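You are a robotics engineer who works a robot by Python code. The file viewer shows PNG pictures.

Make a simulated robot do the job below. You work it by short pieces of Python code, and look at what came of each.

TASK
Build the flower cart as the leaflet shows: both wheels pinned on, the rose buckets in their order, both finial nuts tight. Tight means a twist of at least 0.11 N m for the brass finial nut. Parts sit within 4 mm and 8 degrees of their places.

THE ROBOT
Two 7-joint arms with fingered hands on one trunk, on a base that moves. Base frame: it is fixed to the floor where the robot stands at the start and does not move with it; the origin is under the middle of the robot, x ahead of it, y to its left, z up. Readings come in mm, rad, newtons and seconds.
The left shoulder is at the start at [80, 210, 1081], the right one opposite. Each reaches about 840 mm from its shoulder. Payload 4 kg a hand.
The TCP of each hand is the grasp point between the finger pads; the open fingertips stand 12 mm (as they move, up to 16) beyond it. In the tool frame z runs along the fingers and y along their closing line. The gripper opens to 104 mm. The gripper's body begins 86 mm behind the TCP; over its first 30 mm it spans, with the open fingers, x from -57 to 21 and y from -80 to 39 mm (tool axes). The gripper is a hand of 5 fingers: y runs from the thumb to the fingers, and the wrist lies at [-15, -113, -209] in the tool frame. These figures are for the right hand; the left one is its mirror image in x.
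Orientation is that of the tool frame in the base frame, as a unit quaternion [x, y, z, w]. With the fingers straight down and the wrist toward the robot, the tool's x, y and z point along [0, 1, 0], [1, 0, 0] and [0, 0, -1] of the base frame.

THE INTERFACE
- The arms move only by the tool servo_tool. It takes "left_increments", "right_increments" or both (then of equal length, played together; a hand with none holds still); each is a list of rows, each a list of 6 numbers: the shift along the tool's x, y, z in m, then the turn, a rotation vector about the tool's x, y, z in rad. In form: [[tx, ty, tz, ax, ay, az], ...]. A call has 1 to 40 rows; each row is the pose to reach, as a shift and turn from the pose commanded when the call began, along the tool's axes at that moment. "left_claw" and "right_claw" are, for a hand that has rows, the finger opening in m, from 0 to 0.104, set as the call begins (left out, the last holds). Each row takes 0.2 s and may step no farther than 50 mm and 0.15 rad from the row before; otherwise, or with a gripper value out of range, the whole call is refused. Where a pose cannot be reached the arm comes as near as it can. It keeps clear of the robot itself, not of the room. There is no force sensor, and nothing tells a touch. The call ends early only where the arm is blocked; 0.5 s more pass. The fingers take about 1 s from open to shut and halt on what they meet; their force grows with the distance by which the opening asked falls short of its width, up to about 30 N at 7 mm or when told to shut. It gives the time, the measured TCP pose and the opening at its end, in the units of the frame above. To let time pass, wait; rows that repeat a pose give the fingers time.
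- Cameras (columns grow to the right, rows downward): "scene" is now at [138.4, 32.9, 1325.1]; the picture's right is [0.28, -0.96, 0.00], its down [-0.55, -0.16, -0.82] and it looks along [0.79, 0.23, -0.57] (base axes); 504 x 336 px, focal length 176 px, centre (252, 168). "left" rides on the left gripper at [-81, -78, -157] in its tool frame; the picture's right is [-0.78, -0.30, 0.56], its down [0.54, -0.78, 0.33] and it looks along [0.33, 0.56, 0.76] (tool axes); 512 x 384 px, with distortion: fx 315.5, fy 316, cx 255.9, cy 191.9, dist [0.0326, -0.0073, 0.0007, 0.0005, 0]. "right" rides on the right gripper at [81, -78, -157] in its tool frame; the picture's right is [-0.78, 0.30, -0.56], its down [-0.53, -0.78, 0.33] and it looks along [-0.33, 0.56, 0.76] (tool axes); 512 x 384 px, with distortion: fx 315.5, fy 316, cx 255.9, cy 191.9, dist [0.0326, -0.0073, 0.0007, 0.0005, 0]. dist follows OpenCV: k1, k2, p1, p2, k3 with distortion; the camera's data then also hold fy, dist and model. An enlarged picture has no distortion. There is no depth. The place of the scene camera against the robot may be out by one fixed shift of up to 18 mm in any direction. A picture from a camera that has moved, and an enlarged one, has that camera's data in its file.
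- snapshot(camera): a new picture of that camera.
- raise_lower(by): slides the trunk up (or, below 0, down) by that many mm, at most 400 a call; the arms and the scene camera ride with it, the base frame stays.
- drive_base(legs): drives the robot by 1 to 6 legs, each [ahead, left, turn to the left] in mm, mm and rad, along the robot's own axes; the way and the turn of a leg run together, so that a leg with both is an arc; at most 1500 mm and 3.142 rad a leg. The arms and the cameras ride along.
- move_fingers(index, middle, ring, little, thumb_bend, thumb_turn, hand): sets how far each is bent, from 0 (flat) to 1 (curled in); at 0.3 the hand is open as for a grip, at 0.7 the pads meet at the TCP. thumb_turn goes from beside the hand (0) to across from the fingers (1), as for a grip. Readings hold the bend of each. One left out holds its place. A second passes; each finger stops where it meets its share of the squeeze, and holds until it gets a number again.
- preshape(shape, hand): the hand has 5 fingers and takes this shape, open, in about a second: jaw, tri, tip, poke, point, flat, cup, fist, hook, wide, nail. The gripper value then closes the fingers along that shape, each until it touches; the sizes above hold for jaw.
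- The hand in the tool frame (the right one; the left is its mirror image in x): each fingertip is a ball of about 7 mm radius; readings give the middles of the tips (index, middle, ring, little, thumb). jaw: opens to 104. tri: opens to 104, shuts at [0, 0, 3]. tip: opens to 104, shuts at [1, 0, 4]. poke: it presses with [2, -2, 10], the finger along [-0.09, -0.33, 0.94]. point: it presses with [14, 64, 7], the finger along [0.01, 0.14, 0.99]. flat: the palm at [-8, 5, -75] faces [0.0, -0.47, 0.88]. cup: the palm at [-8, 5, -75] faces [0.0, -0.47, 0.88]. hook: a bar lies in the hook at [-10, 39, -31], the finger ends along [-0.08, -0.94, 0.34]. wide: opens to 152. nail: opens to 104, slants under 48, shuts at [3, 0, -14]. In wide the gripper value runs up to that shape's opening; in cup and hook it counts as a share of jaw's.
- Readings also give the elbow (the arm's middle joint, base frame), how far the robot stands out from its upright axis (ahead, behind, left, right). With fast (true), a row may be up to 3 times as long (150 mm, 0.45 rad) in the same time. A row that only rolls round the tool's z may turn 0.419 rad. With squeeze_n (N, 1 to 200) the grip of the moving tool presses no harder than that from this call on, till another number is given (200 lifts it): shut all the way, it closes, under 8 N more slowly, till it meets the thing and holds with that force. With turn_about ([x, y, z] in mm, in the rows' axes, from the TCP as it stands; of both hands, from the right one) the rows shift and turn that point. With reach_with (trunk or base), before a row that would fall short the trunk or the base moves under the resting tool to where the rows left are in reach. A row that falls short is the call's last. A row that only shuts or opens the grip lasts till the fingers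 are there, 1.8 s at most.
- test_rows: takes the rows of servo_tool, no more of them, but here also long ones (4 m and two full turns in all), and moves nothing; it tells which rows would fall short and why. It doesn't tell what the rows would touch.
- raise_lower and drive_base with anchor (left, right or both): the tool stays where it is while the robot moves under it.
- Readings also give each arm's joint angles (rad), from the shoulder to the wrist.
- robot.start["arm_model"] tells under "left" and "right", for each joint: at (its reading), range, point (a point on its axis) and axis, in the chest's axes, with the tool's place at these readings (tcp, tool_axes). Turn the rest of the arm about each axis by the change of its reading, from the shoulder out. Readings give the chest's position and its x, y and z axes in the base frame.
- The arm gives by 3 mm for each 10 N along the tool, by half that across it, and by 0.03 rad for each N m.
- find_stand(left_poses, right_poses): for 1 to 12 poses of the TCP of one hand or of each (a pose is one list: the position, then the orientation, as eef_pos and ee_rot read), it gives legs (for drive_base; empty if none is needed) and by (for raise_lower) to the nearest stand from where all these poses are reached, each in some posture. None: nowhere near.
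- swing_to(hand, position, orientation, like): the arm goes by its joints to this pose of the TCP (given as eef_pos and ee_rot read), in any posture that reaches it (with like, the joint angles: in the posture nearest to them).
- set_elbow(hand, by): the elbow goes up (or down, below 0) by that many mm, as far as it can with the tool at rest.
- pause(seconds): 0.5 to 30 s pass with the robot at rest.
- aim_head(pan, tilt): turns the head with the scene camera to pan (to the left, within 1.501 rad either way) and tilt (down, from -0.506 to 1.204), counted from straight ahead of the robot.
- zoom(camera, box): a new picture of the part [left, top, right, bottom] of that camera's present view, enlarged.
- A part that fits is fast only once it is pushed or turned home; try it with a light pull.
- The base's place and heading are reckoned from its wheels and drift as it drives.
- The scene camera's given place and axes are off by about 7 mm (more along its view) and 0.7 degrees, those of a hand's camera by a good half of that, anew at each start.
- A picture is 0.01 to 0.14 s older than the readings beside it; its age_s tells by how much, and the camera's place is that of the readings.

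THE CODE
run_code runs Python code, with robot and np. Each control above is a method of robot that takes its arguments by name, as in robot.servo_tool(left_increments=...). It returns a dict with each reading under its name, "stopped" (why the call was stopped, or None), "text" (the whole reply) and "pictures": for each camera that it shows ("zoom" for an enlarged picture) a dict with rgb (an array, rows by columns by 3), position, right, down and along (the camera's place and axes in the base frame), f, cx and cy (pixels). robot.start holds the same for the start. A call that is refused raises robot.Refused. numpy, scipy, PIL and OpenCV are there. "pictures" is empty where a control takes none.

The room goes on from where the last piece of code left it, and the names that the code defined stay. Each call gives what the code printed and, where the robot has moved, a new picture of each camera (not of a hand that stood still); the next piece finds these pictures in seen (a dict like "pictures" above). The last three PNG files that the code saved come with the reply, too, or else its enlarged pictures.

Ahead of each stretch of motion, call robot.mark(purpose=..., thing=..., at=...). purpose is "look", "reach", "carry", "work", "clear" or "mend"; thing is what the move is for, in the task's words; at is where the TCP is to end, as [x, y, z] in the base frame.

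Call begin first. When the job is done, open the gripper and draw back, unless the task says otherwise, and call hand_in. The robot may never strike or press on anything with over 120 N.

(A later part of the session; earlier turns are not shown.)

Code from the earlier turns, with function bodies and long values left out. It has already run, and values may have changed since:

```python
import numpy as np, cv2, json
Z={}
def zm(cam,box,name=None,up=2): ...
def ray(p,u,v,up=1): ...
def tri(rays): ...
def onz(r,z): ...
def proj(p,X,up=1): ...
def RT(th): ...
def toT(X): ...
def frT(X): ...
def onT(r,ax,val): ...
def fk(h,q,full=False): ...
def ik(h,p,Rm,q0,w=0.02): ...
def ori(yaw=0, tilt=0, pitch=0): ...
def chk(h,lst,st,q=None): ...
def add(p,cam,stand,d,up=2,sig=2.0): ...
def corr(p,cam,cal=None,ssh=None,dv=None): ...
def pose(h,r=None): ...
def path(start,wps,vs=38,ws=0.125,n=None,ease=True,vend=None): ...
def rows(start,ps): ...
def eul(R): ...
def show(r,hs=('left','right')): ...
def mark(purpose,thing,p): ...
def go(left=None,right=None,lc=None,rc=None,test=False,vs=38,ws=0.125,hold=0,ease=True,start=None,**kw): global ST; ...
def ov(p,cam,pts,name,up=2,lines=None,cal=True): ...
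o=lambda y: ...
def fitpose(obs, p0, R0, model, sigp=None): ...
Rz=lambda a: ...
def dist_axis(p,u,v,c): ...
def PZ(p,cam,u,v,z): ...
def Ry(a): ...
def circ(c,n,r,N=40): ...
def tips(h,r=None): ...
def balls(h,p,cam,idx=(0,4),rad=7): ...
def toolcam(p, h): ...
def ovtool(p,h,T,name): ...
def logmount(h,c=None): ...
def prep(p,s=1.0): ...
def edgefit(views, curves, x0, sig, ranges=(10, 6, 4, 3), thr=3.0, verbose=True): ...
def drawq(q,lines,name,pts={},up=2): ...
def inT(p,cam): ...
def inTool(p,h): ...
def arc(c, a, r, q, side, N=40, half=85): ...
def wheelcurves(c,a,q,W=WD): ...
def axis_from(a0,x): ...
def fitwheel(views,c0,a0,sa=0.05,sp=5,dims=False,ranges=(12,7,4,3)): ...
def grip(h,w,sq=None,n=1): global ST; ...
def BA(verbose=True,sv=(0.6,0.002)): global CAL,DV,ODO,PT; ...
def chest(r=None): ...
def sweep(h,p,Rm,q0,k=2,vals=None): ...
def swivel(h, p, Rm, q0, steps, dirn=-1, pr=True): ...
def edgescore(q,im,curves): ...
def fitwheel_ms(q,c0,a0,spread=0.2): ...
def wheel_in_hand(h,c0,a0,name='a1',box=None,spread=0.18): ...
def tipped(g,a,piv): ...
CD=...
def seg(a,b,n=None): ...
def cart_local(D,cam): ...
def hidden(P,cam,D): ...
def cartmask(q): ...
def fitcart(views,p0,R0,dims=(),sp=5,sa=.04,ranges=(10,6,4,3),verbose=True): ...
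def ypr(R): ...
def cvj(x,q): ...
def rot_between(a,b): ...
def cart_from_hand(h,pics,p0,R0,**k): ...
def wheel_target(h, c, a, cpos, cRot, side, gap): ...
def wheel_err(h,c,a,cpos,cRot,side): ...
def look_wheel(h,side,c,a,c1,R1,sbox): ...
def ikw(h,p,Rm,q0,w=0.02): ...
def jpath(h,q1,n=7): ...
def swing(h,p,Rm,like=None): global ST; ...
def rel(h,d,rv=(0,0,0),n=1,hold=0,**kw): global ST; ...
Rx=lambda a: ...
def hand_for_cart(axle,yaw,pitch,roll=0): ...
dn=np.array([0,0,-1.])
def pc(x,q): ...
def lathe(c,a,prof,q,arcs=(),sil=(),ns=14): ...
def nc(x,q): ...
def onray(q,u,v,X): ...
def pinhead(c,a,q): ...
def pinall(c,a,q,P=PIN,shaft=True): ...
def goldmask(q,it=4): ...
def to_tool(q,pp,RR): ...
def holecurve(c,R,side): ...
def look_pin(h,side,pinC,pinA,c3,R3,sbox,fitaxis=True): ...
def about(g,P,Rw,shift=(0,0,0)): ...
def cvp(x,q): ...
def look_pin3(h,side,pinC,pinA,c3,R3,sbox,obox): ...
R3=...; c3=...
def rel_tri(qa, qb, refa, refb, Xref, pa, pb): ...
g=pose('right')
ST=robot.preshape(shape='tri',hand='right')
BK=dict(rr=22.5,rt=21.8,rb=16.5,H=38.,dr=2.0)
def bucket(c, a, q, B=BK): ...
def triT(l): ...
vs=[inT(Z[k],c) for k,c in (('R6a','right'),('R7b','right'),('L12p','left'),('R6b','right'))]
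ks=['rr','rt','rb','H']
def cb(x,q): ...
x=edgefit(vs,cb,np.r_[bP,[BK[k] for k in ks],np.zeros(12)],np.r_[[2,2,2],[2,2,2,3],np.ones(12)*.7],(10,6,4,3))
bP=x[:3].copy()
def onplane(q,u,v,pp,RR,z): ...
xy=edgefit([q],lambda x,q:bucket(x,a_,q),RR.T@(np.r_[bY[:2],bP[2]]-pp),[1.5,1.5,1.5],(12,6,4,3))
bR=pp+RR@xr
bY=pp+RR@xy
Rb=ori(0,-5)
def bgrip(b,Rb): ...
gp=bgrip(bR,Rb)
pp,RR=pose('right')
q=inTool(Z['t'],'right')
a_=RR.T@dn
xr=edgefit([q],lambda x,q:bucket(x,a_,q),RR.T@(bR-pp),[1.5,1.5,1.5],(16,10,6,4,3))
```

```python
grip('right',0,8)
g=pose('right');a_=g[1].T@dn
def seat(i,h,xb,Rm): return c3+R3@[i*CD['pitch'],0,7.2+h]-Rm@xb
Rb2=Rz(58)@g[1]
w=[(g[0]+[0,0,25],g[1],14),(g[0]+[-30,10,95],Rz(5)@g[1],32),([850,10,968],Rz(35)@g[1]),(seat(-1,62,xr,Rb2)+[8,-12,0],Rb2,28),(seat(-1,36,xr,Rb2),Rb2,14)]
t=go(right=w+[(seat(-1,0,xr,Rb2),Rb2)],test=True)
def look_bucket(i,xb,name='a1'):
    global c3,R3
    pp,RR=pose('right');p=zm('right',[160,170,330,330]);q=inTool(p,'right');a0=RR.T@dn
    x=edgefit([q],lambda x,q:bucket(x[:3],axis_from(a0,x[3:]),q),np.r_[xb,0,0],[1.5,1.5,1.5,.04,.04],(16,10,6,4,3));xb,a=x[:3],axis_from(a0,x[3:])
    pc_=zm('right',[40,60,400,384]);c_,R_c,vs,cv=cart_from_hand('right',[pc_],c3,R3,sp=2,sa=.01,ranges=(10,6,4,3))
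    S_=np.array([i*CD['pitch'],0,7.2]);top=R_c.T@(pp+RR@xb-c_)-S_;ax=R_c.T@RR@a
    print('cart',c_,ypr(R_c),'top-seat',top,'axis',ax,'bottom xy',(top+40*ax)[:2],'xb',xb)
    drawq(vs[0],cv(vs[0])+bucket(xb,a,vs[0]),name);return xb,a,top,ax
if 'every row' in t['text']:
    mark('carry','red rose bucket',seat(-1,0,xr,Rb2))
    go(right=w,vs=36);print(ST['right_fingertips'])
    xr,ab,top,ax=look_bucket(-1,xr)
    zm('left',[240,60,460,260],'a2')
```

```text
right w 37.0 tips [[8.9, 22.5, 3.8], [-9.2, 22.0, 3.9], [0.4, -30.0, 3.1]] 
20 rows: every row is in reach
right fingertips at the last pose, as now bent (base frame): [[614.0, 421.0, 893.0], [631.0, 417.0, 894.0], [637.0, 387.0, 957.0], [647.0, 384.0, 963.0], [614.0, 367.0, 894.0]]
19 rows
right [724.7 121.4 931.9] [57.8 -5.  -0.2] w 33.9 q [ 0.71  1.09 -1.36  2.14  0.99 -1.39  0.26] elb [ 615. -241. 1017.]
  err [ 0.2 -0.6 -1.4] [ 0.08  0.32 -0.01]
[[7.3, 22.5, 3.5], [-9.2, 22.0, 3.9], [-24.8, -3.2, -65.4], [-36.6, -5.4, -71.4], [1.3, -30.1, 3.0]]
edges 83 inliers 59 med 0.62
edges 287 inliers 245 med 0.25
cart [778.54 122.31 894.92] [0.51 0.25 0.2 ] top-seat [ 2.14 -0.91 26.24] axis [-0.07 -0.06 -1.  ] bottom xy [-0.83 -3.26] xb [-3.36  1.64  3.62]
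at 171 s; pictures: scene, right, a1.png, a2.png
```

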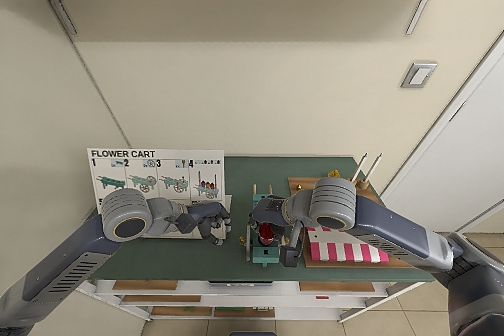

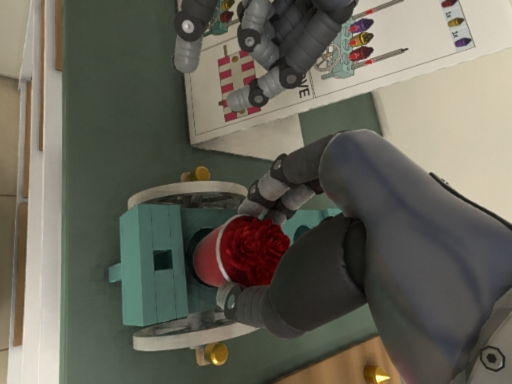

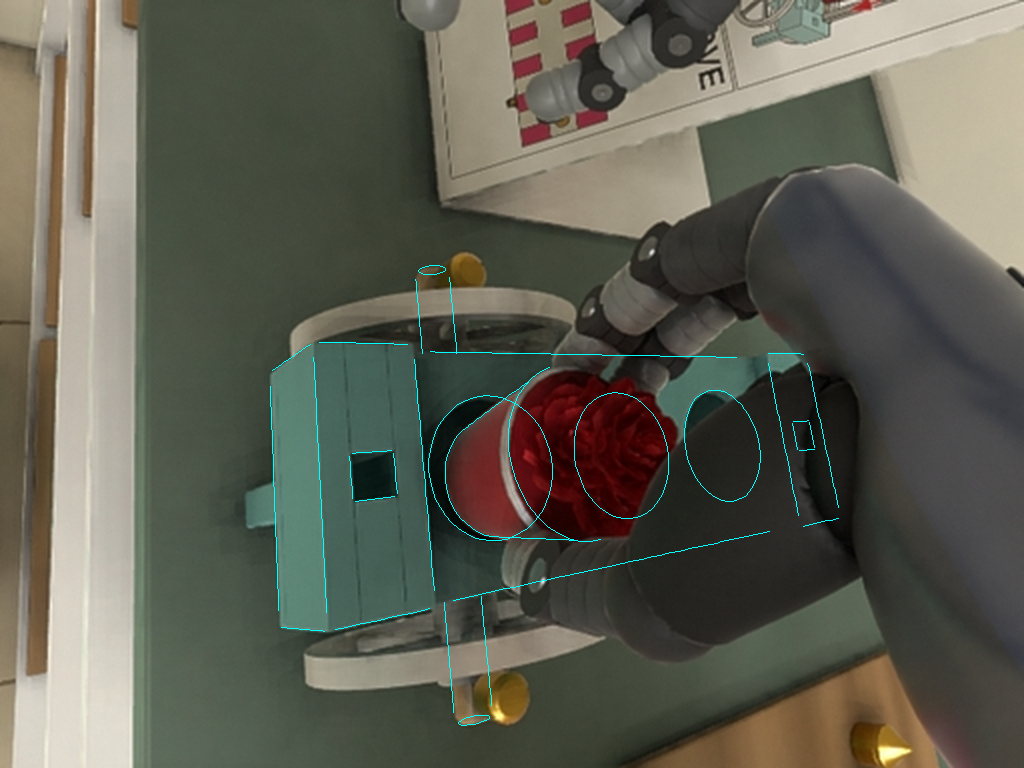

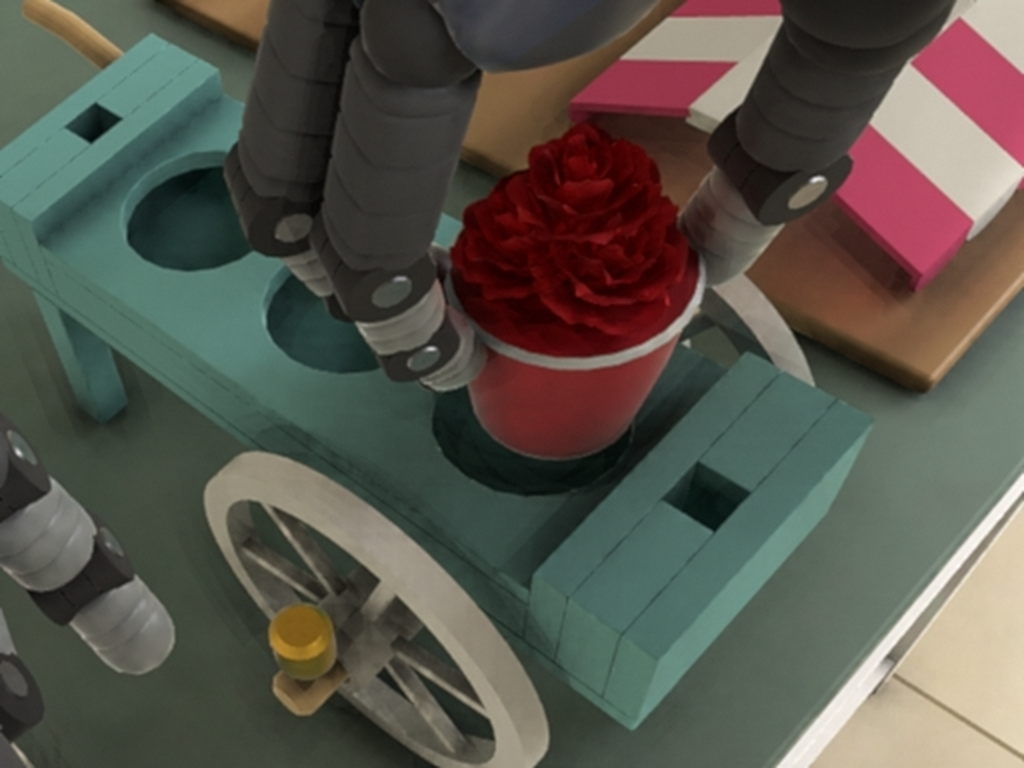

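```python
def cartview(cam,bigbox,boxes=(),c0=None,R0=None,sp=2,sa=.01):
    # pictures of a camera expressed in the cart's own frame
    c0=c3 if c0 is None else c0;R0=R3 if R0 is None else R0
    qs=[inT(zm(cam,b),cam) for b in (bigbox,)+tuple(boxes)]
    c_,R_c,_D,cv=fitcart(qs,c0,R0,sp=sp,sa=sa,ranges=(10,6,4,3),verbose=False);print(cam,'cart',c_,ypr(R_c))
    out=[to_tool(q,c_,R_c) for q in qs]
    for q in out: q.pop('mask',None)
    return out,c_,R_c
def look_bucket(i,xb,h=36):
    pp,RR=pose('right');S_=np.array([i*CD['pitch'],0,7.2])
    (b1,q1),cr,Rr=cartview('right',[40,60,400,384],([160,170,330,330],))
    u,v=proj(inT(robot.snapshot(camera='left')['pictures']['left'],'left'),pp+[0,0,-10])
    (b2,q2),cl,Rl=cartview('left',[190,40,460,290],([u-65,max(0,v-50),u+65,max(0,v-50)+100],))
    c0=Rr.T@(pp+RR@xb-cr)
    x=edgefit([q1,q2],lambda x,q:bucket(x[:3],axis_from(dn,x[3:]),q),np.r_[c0,0,0],[1.5,1.5,1.5,.04,.04],(14,10,6,4,3));top,ax=x[:3]-S_,axis_from(dn,x[3:])
    print('top-seat',top,'prior',c0-S_,'axis',ax,'bottom xy',(top+40*ax)[:2])
    drawq(q1,bucket(x[:3],ax,q1),'a1');drawq(q2,bucket(x[:3],ax,q2),'a2');return top,ax,RR.T@(cr+Rr@x[:3]-pp)
top,ax,xb=look_bucket(-1,np.array([0.5,-3,-3.5]));print(xb)
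```

```text
right cart [777.88 123.82 895.76] [0.66 0.19 0.34]
left cart [778.59 122.61 895.22] [ 0.66 -0.16  0.24]
edges 164 inliers 133 med 0.47
top-seat [-3.15 -3.02 31.83] prior [-3.45 -3.63 32.22] axis [ 0. -0. -1.] bottom xy [-3.01 -3.02]
[ 0.62 -2.31 -3.12]
at 171 s; pictures: a1.png, a2.png
```

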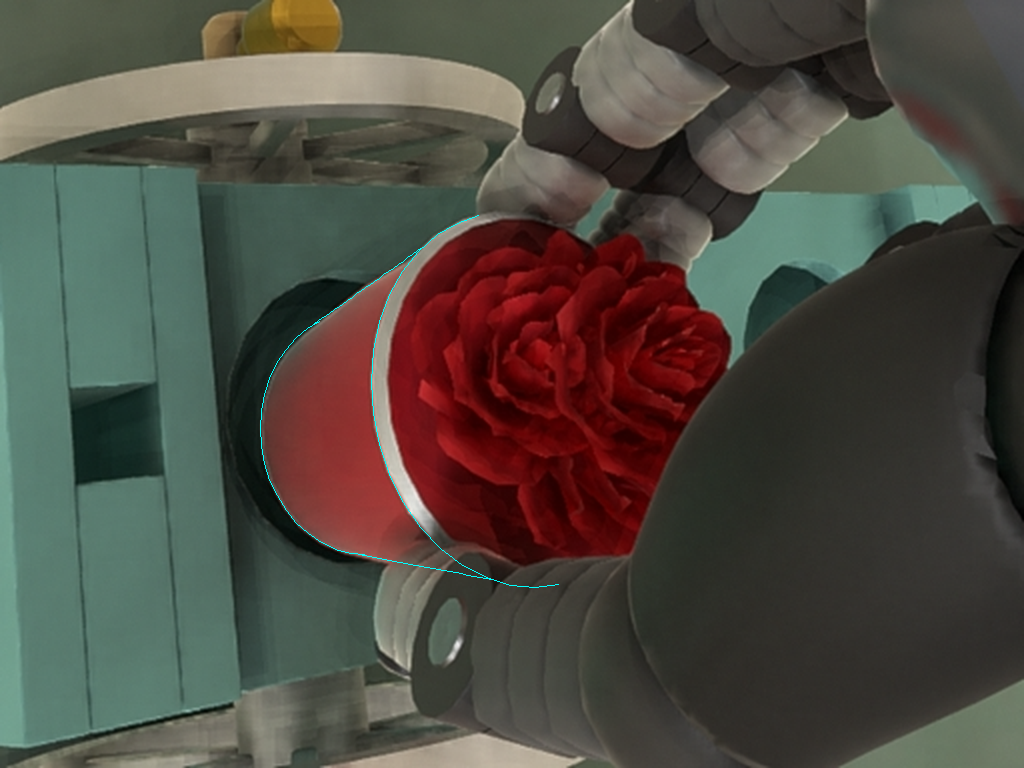

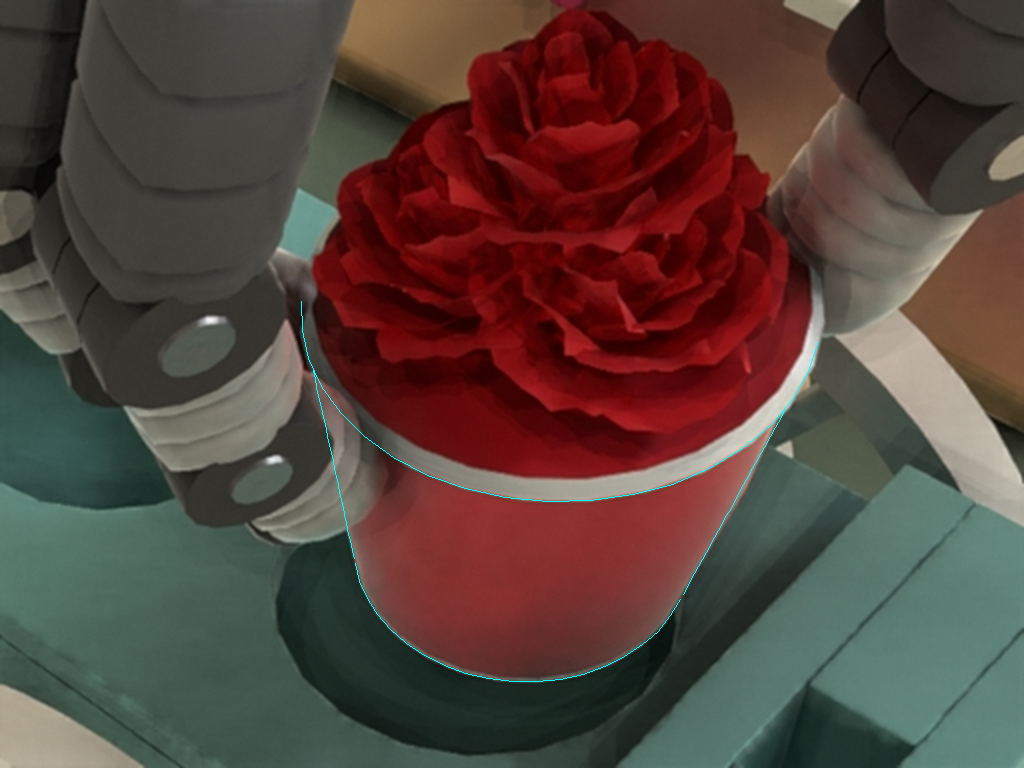

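```python
def lower_bucket(top,left=1.0):
    g=pose('right');f=np.r_[-(R3@top)[:2],0]
    go(right=[(g[0]+f+[0,0,-5],g[1],4),(g[0]+f+[0,0,-(top[2]-left)],g[1],7)],hold=1)
lower_bucket(top)
top,ax,xb=look_bucket(-1,xb);print(xb)
```

```text
7 rows
right [728.7 126.4 904.4] [57.9 -5.3  0.2] w 34.3 q [ 0.74  1.04 -1.47  2.12  0.89 -1.31  0.24] elb [ 603. -242. 1004.]
  err [0.9 1.9 3.3] [ 0.14 -0.46  0.13]
right cart [778.16 123.94 895.6 ] [0.49 0.15 0.46]
left cart [779.15 122.62 895.33] [ 0.5  -0.16  0.25]
edges 117 inliers 59 med 0.99
top-seat [1.69 1.52 5.26] prior [0.7  1.54 4.5 ] axis [-0.03 -0.05 -1.  ] bottom xy [ 0.52 -0.34]
[-0.29 -1.8  -3.79]
at 173 s; pictures: scene, right, a1.png, a2.png
```

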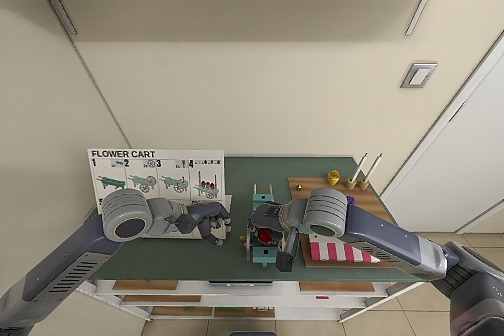

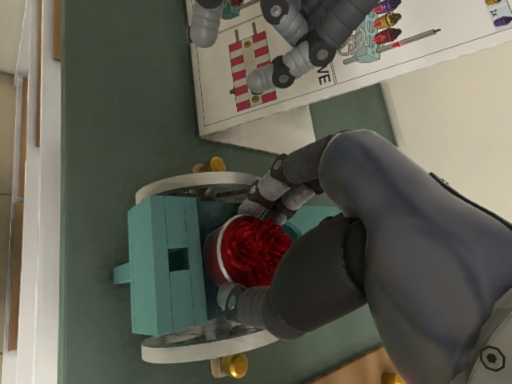

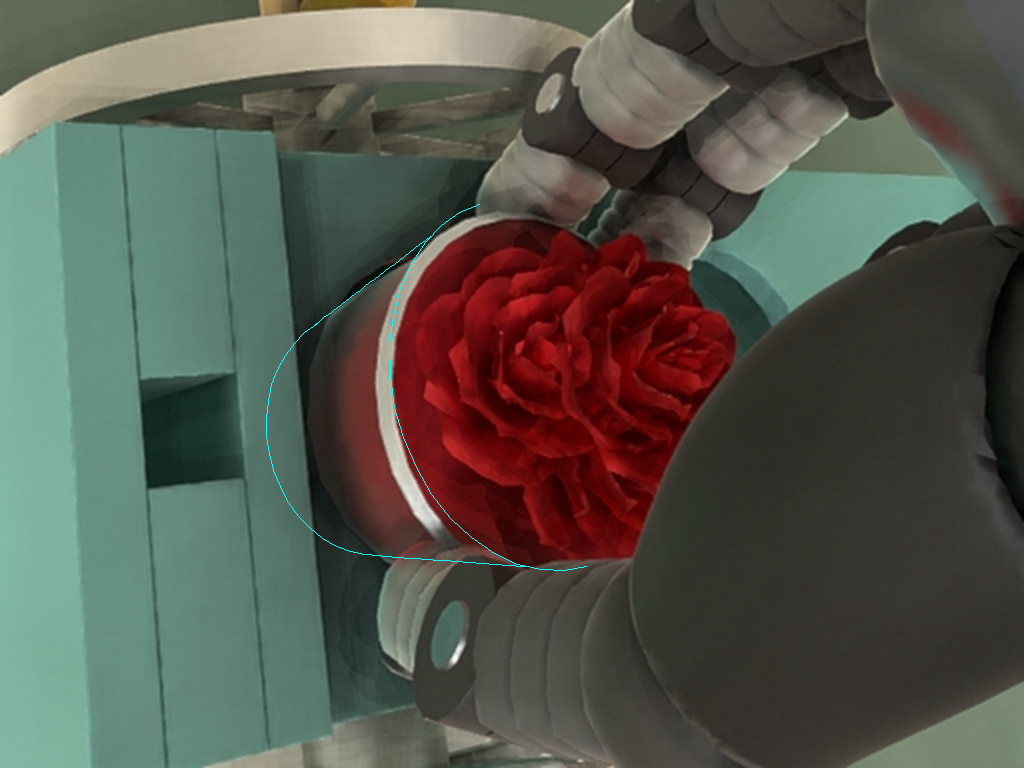

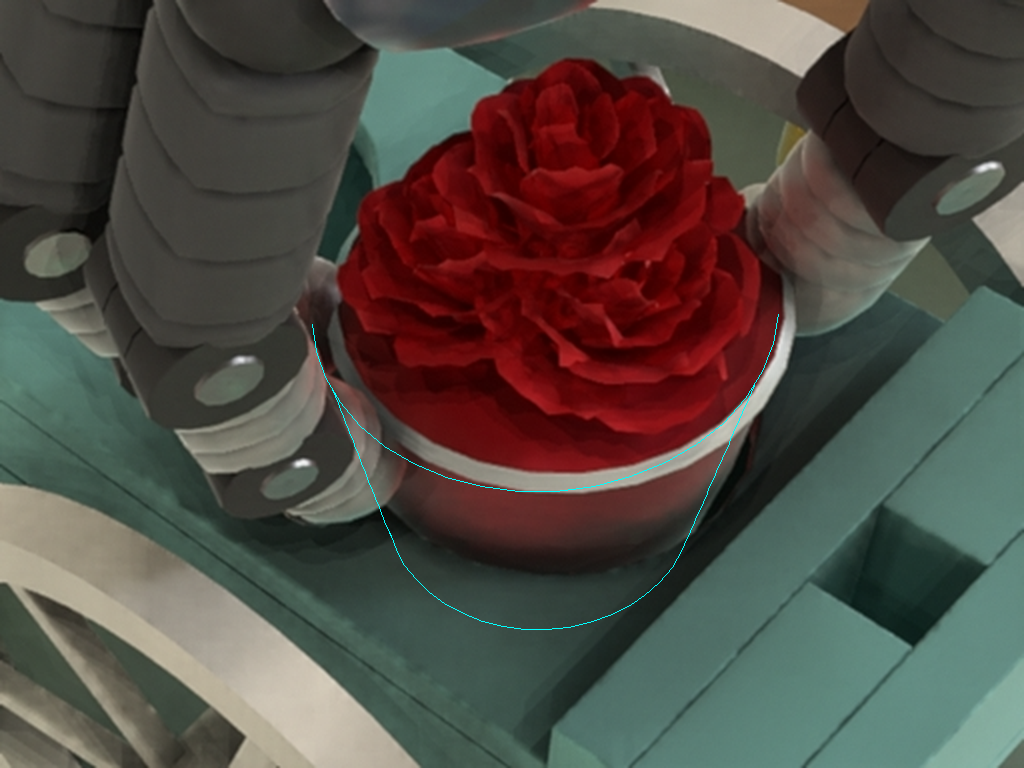

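```python
g=pose('right')
mark('clear','red rose bucket',g[0]+[0,0,60])
go(right=[(g[0]+[0,0,2.5],g[1])],ease=False,rc=58,hold=1)
g=pose('right')
gp=bgrip(bY,ori(0,-7))
mark('reach','yellow rose bucket',gp)
go(right=[(g[0]+[0,0,25],g[1],14),(g[0]+[10,-10,62],g[1],25),([860,-40,965],ori(25,-6)),([1000,-170,925],ori(0,-7)),(gp+[-2,1,42],ori(0,-7),20)],vs=38)
pp,RR=pose('right');Z['t']=zm('right',[140,170,330,340]);q=inTool(Z['t'],'right');a_=RR.T@dn
xy=edgefit([q],lambda x,q:bucket(x,a_,q),RR.T@(bY-pp),[1.2,1.2,1.2],(16,10,6,4,3));print(pp+RR@xy,bY,ST['right_fingertips']);drawq(q,bucket(xy,a_,q),'a1')
def seated_bucket(i,h0=4):
    S_=np.array([i*CD['pitch'],0,7.2]);out=[]
    for cam,big,hw in (('left',[190,40,460,290],55),('scene',[222,178,312,278],18)):
        u,v=proj(inT(robot.snapshot(camera=cam)['pictures'][cam],cam),c3+R3@S_)
        (b,q),_c,_R=cartview(cam,big,([u-hw,max(0,v-hw*.75),u+hw,max(0,v-hw*.75)+hw*1.5],));out.append(q)
    f=lambda x,q:lathe(x[:3],axis_from(dn,x[3:]),None,q,[(BK['dr'],BK['rr'],1,88)],[(4,BK['rt'],14,BK['rt']-1.5)])
    x=edgefit(out,f,np.r_[S_+[0,0,h0],0,0],[1,1,2,.02,.02],(8,5,3));print('top-seat',x[:3]-S_,axis_from(dn,x[3:]))
    drawq(out[0],f(x,out[0]),'a2');drawq(out[1],f(x,out[1]),'a3')
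seated_bucket(-1)
```

```text
1 rows
right [727.7 124.8 905.8] [57.9 -5.3  0.2] w 48.7 q [ 0.74  1.04 -1.46  2.12  0.9  -1.31  0.24] elb [ 602. -242. 1008.]
  err [-0.9 -1.7 -1.1] [0. 0. 0.]
18 rows
right [1029.4 -186.1  886.2] [ 0.3 -7.1 -0.3] w 59.5 q [ 0.7   1.23 -1.18  0.99  0.82 -1.08  0.2 ] elb [ 628. -251. 1051.]
  err [-0.1 -0.3 -1.5] [-0.06  0.3   0.22]
edges 90 inliers 85 med 0.26
[1028.71 -187.35  850.79] [1030.04 -187.27  849.45] [[9.0, 35.8, 4.2], [-8.4, 37.0, 3.6], [-25.7, -7.2, -55.6], [-35.8, -9.3, -61.9], [-0.3, -36.7, 3.1]]
left cart [779.18 122.4  895.09] [ 0.58 -0.25  0.39]
scene cart [777.81 124.01 894.71] [ 0.4  -0.08  0.09]
edges 96 inliers 82 med 0.44
top-seat [ 1.08 -0.58  2.67] [-0.01  0.01 -1.  ]
at 178 s; pictures: scene, right, a1.png, a2.png, a3.png
```

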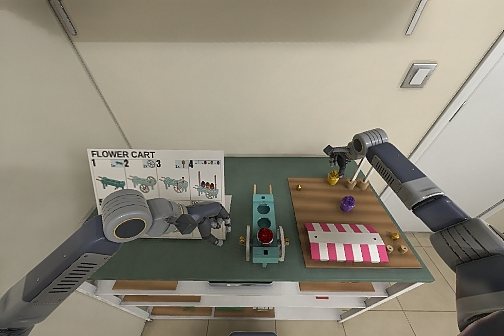

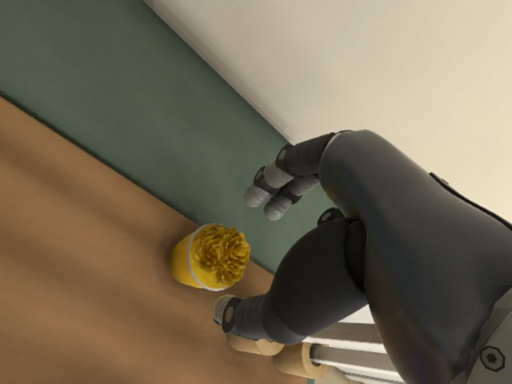

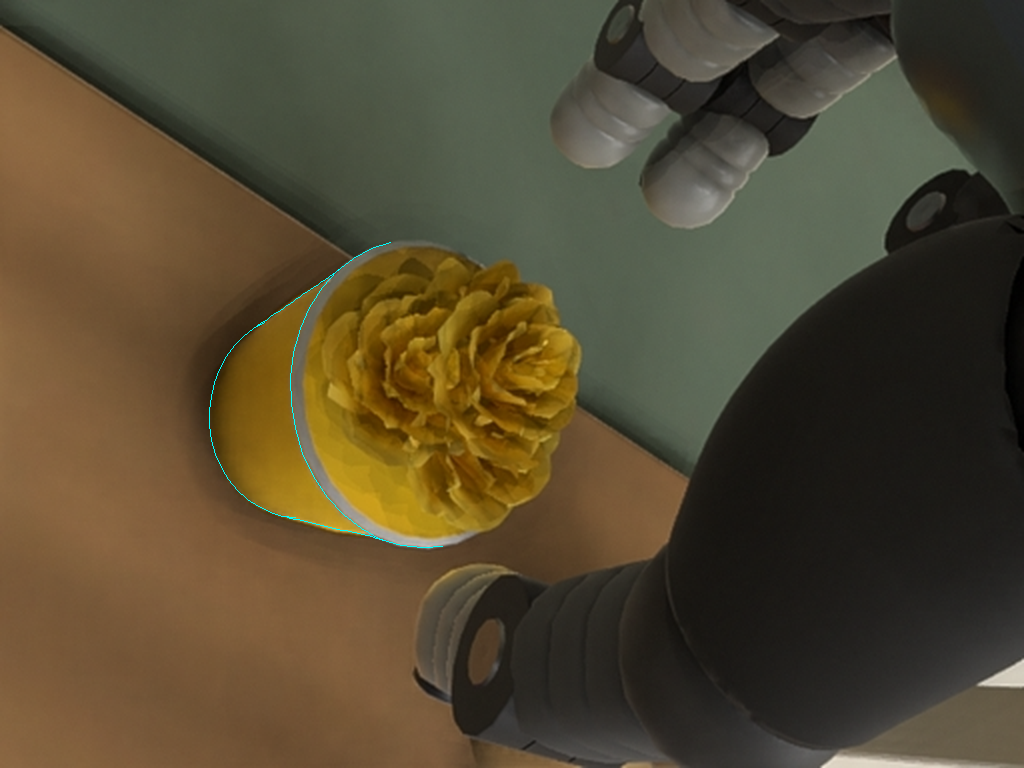

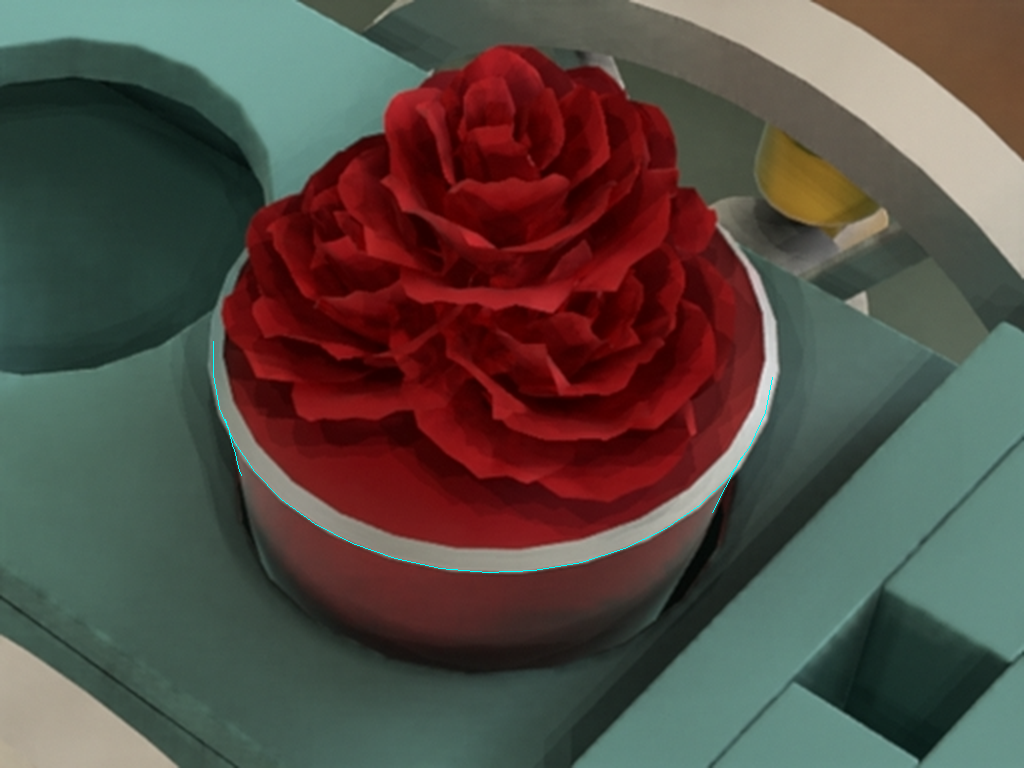

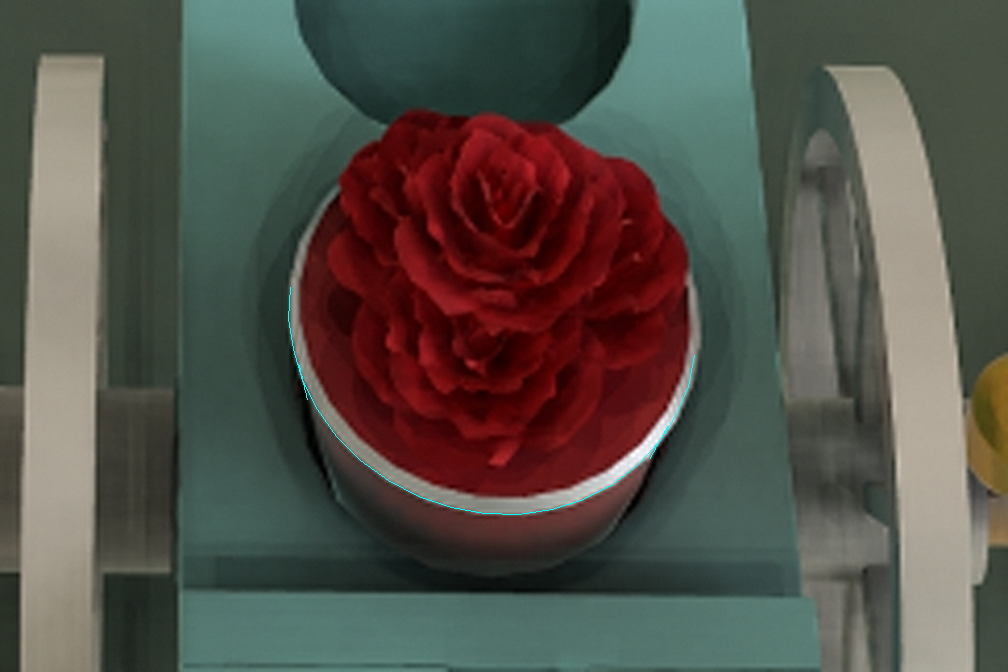

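```python
bY=pp+RR@onray(q,*proj(q,xy,2),RR.T@(np.r_[(pp+RR@xy)[:2],849.3]-pp))
Rb=ori(0,-7);gp=bgrip(bY,Rb)
go(right=[(gp+[0,0,20],Rb,16),(gp,Rb,10)],rc=68)
pp,RR=pose('right');Z['t']=zm('right',[160,170,330,330]);q=inTool(Z['t'],'right');a_=RR.T@dn
xy=edgefit([q],lambda x,q:bucket(x,a_,q),RR.T@(bY-pp),[1.2,1.2,1.2],(16,10,6,4,3));gpt=xy+6.3*a_;print('grip pt',gpt)
assert abs(gpt[0])<3 and abs(gpt[1]+1.5)<4 and abs(gpt[2]-3)<3
grip('right',0,8)
g=pose('right');xb=np.array([xy[0],-2.5,xy[2]])
Rb2=Rz(55)@g[1]
w=[(g[0]+[0,0,25],g[1],14),(g[0]+[-20,35,90],g[1],30),([900,-20,968],Rz(28)@g[1]),(seat(0,66,xb,Rb2)+[12,-14,0],Rb2,28),(seat(0,39,xb,Rb2),Rb2,14)]
t=go(right=w+[(seat(0,0,xb,Rb2),Rb2)],test=True)
if 'every row' in t['text']:
    mark('carry','yellow rose bucket',seat(0,3,xb,Rb2))
    go(right=w,vs=36);print(ST['right_fingertips'])
    top,ax,xb=look_bucket(0,xb);print(xb)
```

```text
5 rows
right [1031.5 -187.4  846.5] [-0.  -7.1  0.1] w 69.5 q [ 0.7   1.16 -1.19  0.94  0.78 -0.99  0.19] elb [ 622. -244. 1035.]
  err [0.9 0.2 0.8] [-0.06 -0.13 -0.01]
edges 90 inliers 85 med 0.27
grip pt [ 0.44 -1.97  1.84]
right w 35.4 tips [[9.5, 21.2, 4.7], [-8.8, 21.4, 3.9], [0.1, -31.5, 3.0]] 
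20 rows: every row is in reach
right fingertips at the last pose, as now bent (base frame): [[664.0, 445.0, 892.0], [681.0, 440.0, 895.0], [683.0, 411.0, 960.0], [691.0, 408.0, 967.0], [661.0, 391.0, 894.0]]
20 rows
right [779.1 125.3 936.2] [54.7 -7.   0.6] w 35.4 q [ 0.64  1.14 -1.32  1.98  0.97 -1.35  0.22] elb [ 631. -228. 1028.]
  err [0.8 0.9 0.1] [ 0.46 -0.21 -0.17]
[[9.5, 21.2, 4.7], [-8.8, 21.4, 3.9], [-24.3, -4.2, -65.7], [-36.8, -4.3, -69.7], [0.5, -30.3, 3.2]]
right cart [777.79 124.46 895.67] [0.46 0.14 0.2 ]
left cart [779.19 122.49 895.1 ] [ 0.51 -0.09  0.24]
edges 164 inliers 140 med 0.26
top-seat [-0.09 -1.01 36.86] prior [-0.46 -0.94 37.73] axis [-0. -0. -1.] bottom xy [-0.25 -1.08]
[-0.56 -2.35 -3.51]
at 186 s; pictures: scene, right, a1.png, a2.png
```

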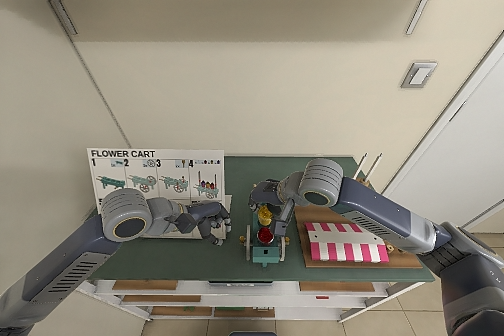

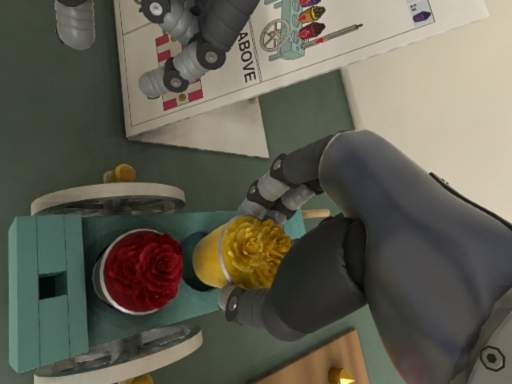

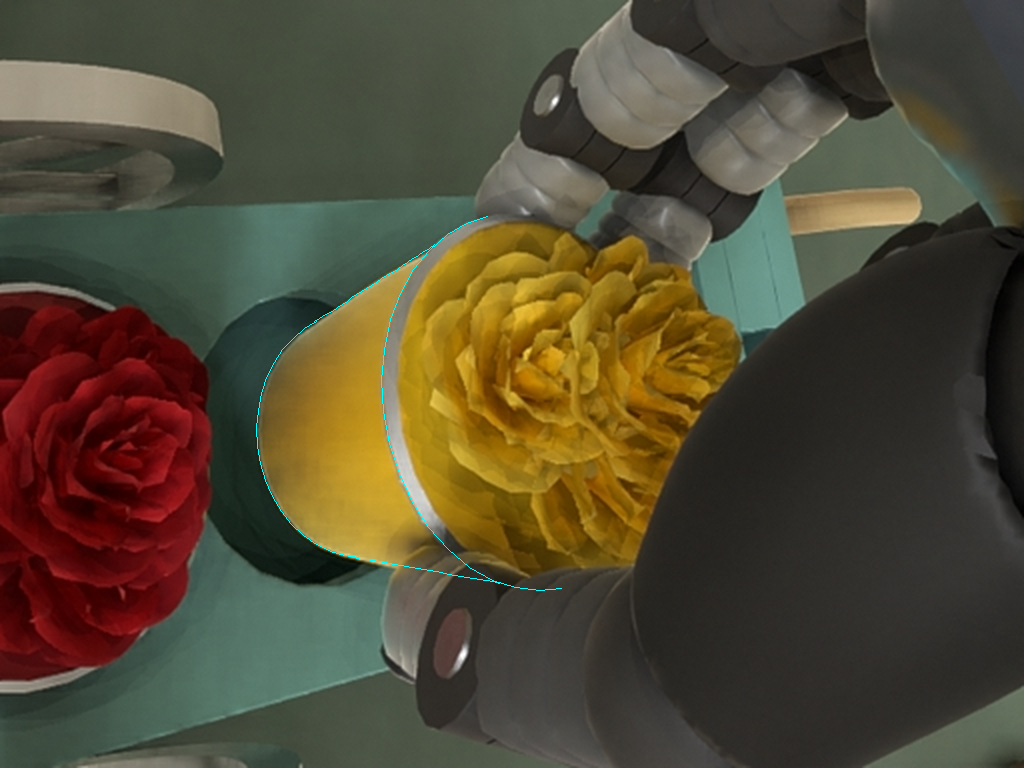

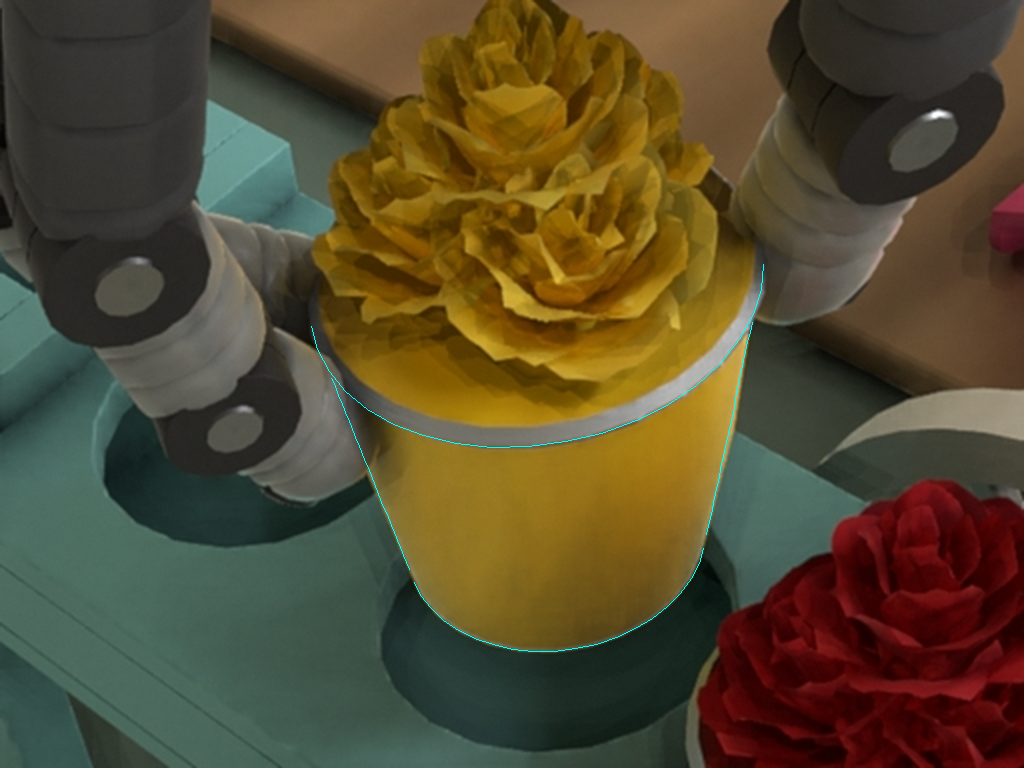

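```python
print(top, xb, pose('right'))
print(CD,BK)
```

```text
[-0.09 -1.01 36.86] [-0.56 -2.35 -3.51] (array([779.09, 125.33, 936.2 ]), array([[-0.81,  0.58,  0.11],
       [ 0.57,  0.82, -0.06],
       [-0.12,  0.01, -0.99]]))
{'Lh': np.float64(107.19709933658866), 'Lb': np.float64(79.25514186996924), 'Wh': 35.0, 'deck': np.float64(-8.020475098374513), 'bot': np.float64(-35.718610662192674), 'ax': np.float64(-45.17743574084339), 'az': np.float64(-47.22268157156922), 'ar': np.float64(6.035447756792766), 'ae': np.float64(75.91845546420265), 'hole': np.float64(21.43288990334416), 'pitch': np.float64(52.214810556689685), 'sock': np.float64(5.958052565941881), 'sx': np.float64(93.39644308639315), 'bh': np.float64(9.072404566388013), 'bz': np.float64(-56.48624007445454), 'ph': 67.1} {'rr': np.float64(23.16575741089299), 'rt': np.float64(22.628400058129227), 'rb': np.float64(17.162963372060336), 'H': np.float64(40.380173895825564), 'dr': 2.0}
at 186 s; pictures: none, as the robot has not moved
```

```python
g=pose('right')
mark('carry','yellow rose bucket',g[0]+[0,1,-33.4])
lower_bucket(top,left=3.5)
print(pose('right')[0])
seated_bucket(0)
```

```text
7 rows
right [779.  126.4 903.3] [54.7 -7.   0.7] w 35.3 q [ 0.67  1.07 -1.42  1.97  0.89 -1.27  0.21] elb [ 618. -237. 1012.]
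  err [-0.2 -0.   0.5] [ 0.1  -0.06  0.01]
[778.98 126.35 903.3 ]
left cart [779.09 122.52 895.48] [ 0.56 -0.09  0.34]
scene cart [779.41 123.77 890.81] [0.34 0.37 0.19]
edges 94 inliers 78 med 0.38
top-seat [-0.51 -0.39  3.07] [-0.01 -0.02 -1.  ]
at 188 s; pictures: scene, right, a2.png, a3.png
```

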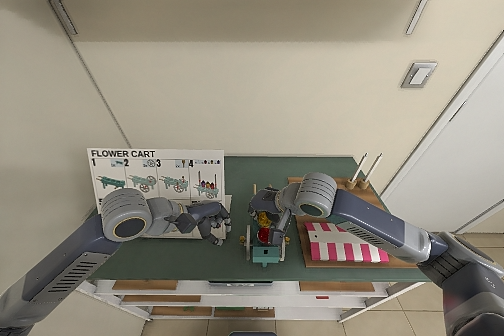

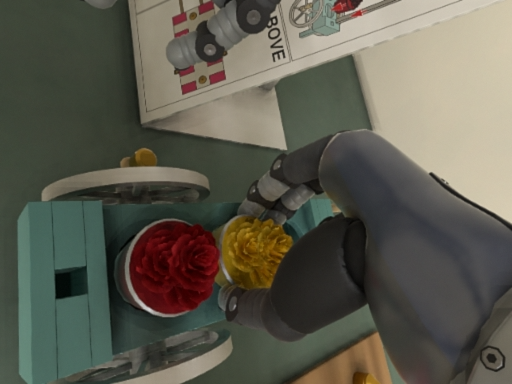

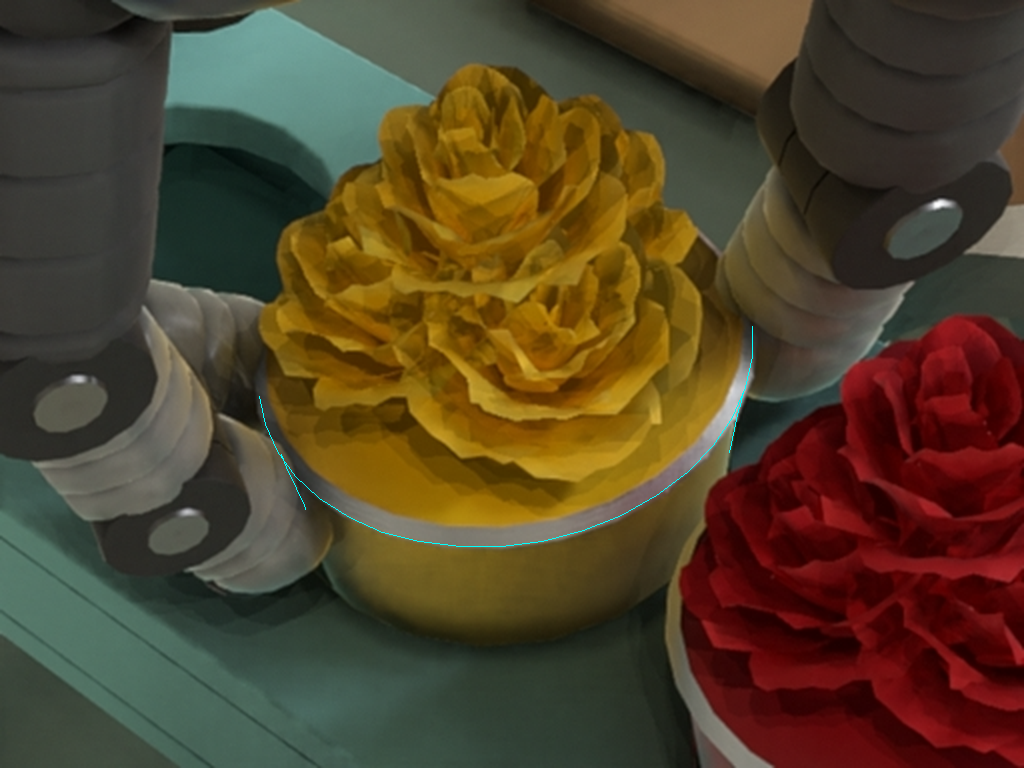

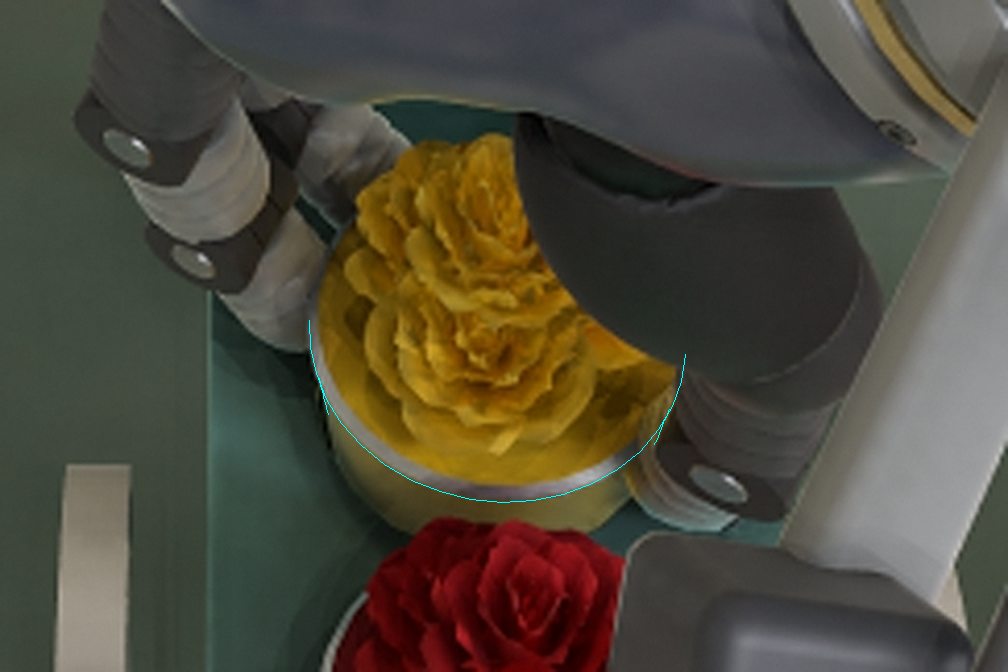

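```python
g=pose('right')
Rb=ori(0,-5)
gP=bgrip(bP,Rb);print(bP,gP)
mark('clear','yellow rose bucket',g[0]+[0,0,62])
go(right=[(g[0]+[0,0,1.5],g[1])],ease=False,rc=58,hold=1)
wp=[(g[0]+[0,0,25],g[1],12),(g[0]+[0,0,62],g[1],22),(np.array([850,-60,965.]),ori(22,-6)),(gP+[0,0,62],Rb)]
t=go(right=wp,test=True);print(t['text'][:400])
```

```text
[ 891.37 -194.84  849.36] [ 892.87 -194.56  845.69]
1 rows
right [777.8 124.9 904.8] [54.7 -7.   0.6] w 49.5 q [ 0.67  1.07 -1.41  1.97  0.89 -1.27  0.2 ] elb [ 618. -237. 1013.]
  err [-1.2 -1.5  0. ] [-0.1   0.06 -0.01]
15 rows: every row is in reach
right fingertips at the last pose, as now bent (base frame): [[926.0, 195.0, 904.0], [933.0, 178.0, 906.0], [900.0, 153.0, 974.0], [904.0, 143.0, 980.0], [864.0, 158.0, 906.0]]
every row is in reach
right fingertips at the last pose, as now bent (base frame): [[926.0, 195.0, 904.0], [933.0, 178.0, 906.0], [900.0, 153.0, 974.0], [904.0, 143.0, 980.0], [864.0, 158.0, 906.0]]
at 189 s; pictures: scene, right
```

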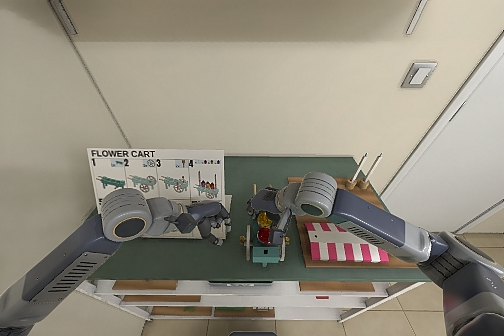

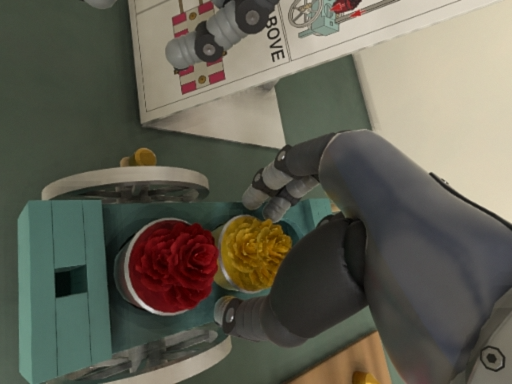

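```python
go(right=wp[:2],ease=False)
mark('reach','purple rose bucket',gP)
go(right=wp[2:],rc=68)
pp,RR=pose('right')
q0=inT(robot.snapshot(camera='right')['pictures']['right'],'right')
print(proj(q0,bP))
```

```text
4 rows
right [779.1 128.2 963.8] [54.7 -7.   0.7] w 58.1 q [ 0.6   1.2  -1.24  1.98  1.04 -1.4   0.25] elb [ 643. -226. 1044.]
  err [ 0.1  1.8 -1.5] [0. 0. 0.]
11 rows
right [ 896.3 -196.8  909.1] [ 0.3 -5.3 -0.5] w 67.4 q [ 1.13  1.09 -1.22  1.62  0.8  -1.32  0.29] elb [ 523. -300. 1013.]
  err [ 3.4 -2.2  1.4] [-0.28  0.51  0.28]
[193.28 264.41]
at 193 s; pictures: scene, right
```

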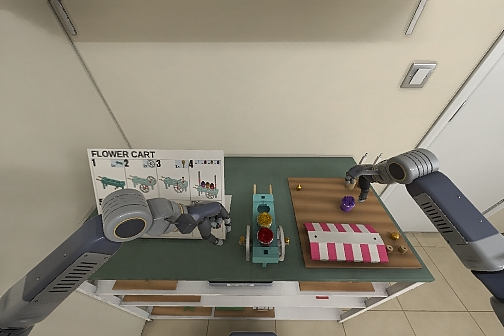

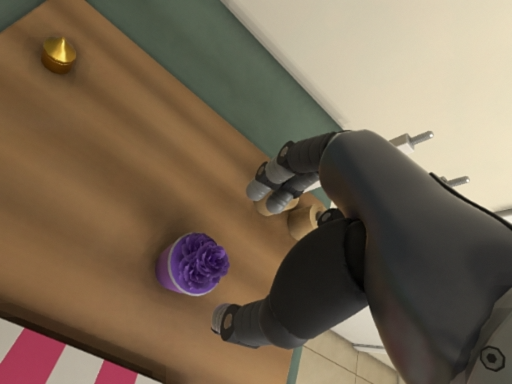

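```python
qa=inT(zm('right',[140,215,250,310]),'right')
u,v=proj(inT(seen['scene'],'scene'),bP)
qb=inT(zm('scene',[u-18,v-14,u+18,v+14]),'scene')
x=edgefit([qa,qb],lambda x,q:bucket(x[:3],dn,q),bP.copy(),[2,2,.5],(14,10,6,4,3));print(x)
drawq(qa,bucket(x[:3],dn,qa),'a1')
Z['R20p']=zm('right',[380,110,490,205],'a2')
Z['R20n']=zm('right',[20,20,100,90],'a3')
bP2=x[:3].copy()
```

```text
edges 158 inliers 96 med 0.78
[ 895.08 -198.37  844.84]
at 193 s; pictures: a1.png, a2.png, a3.png
```

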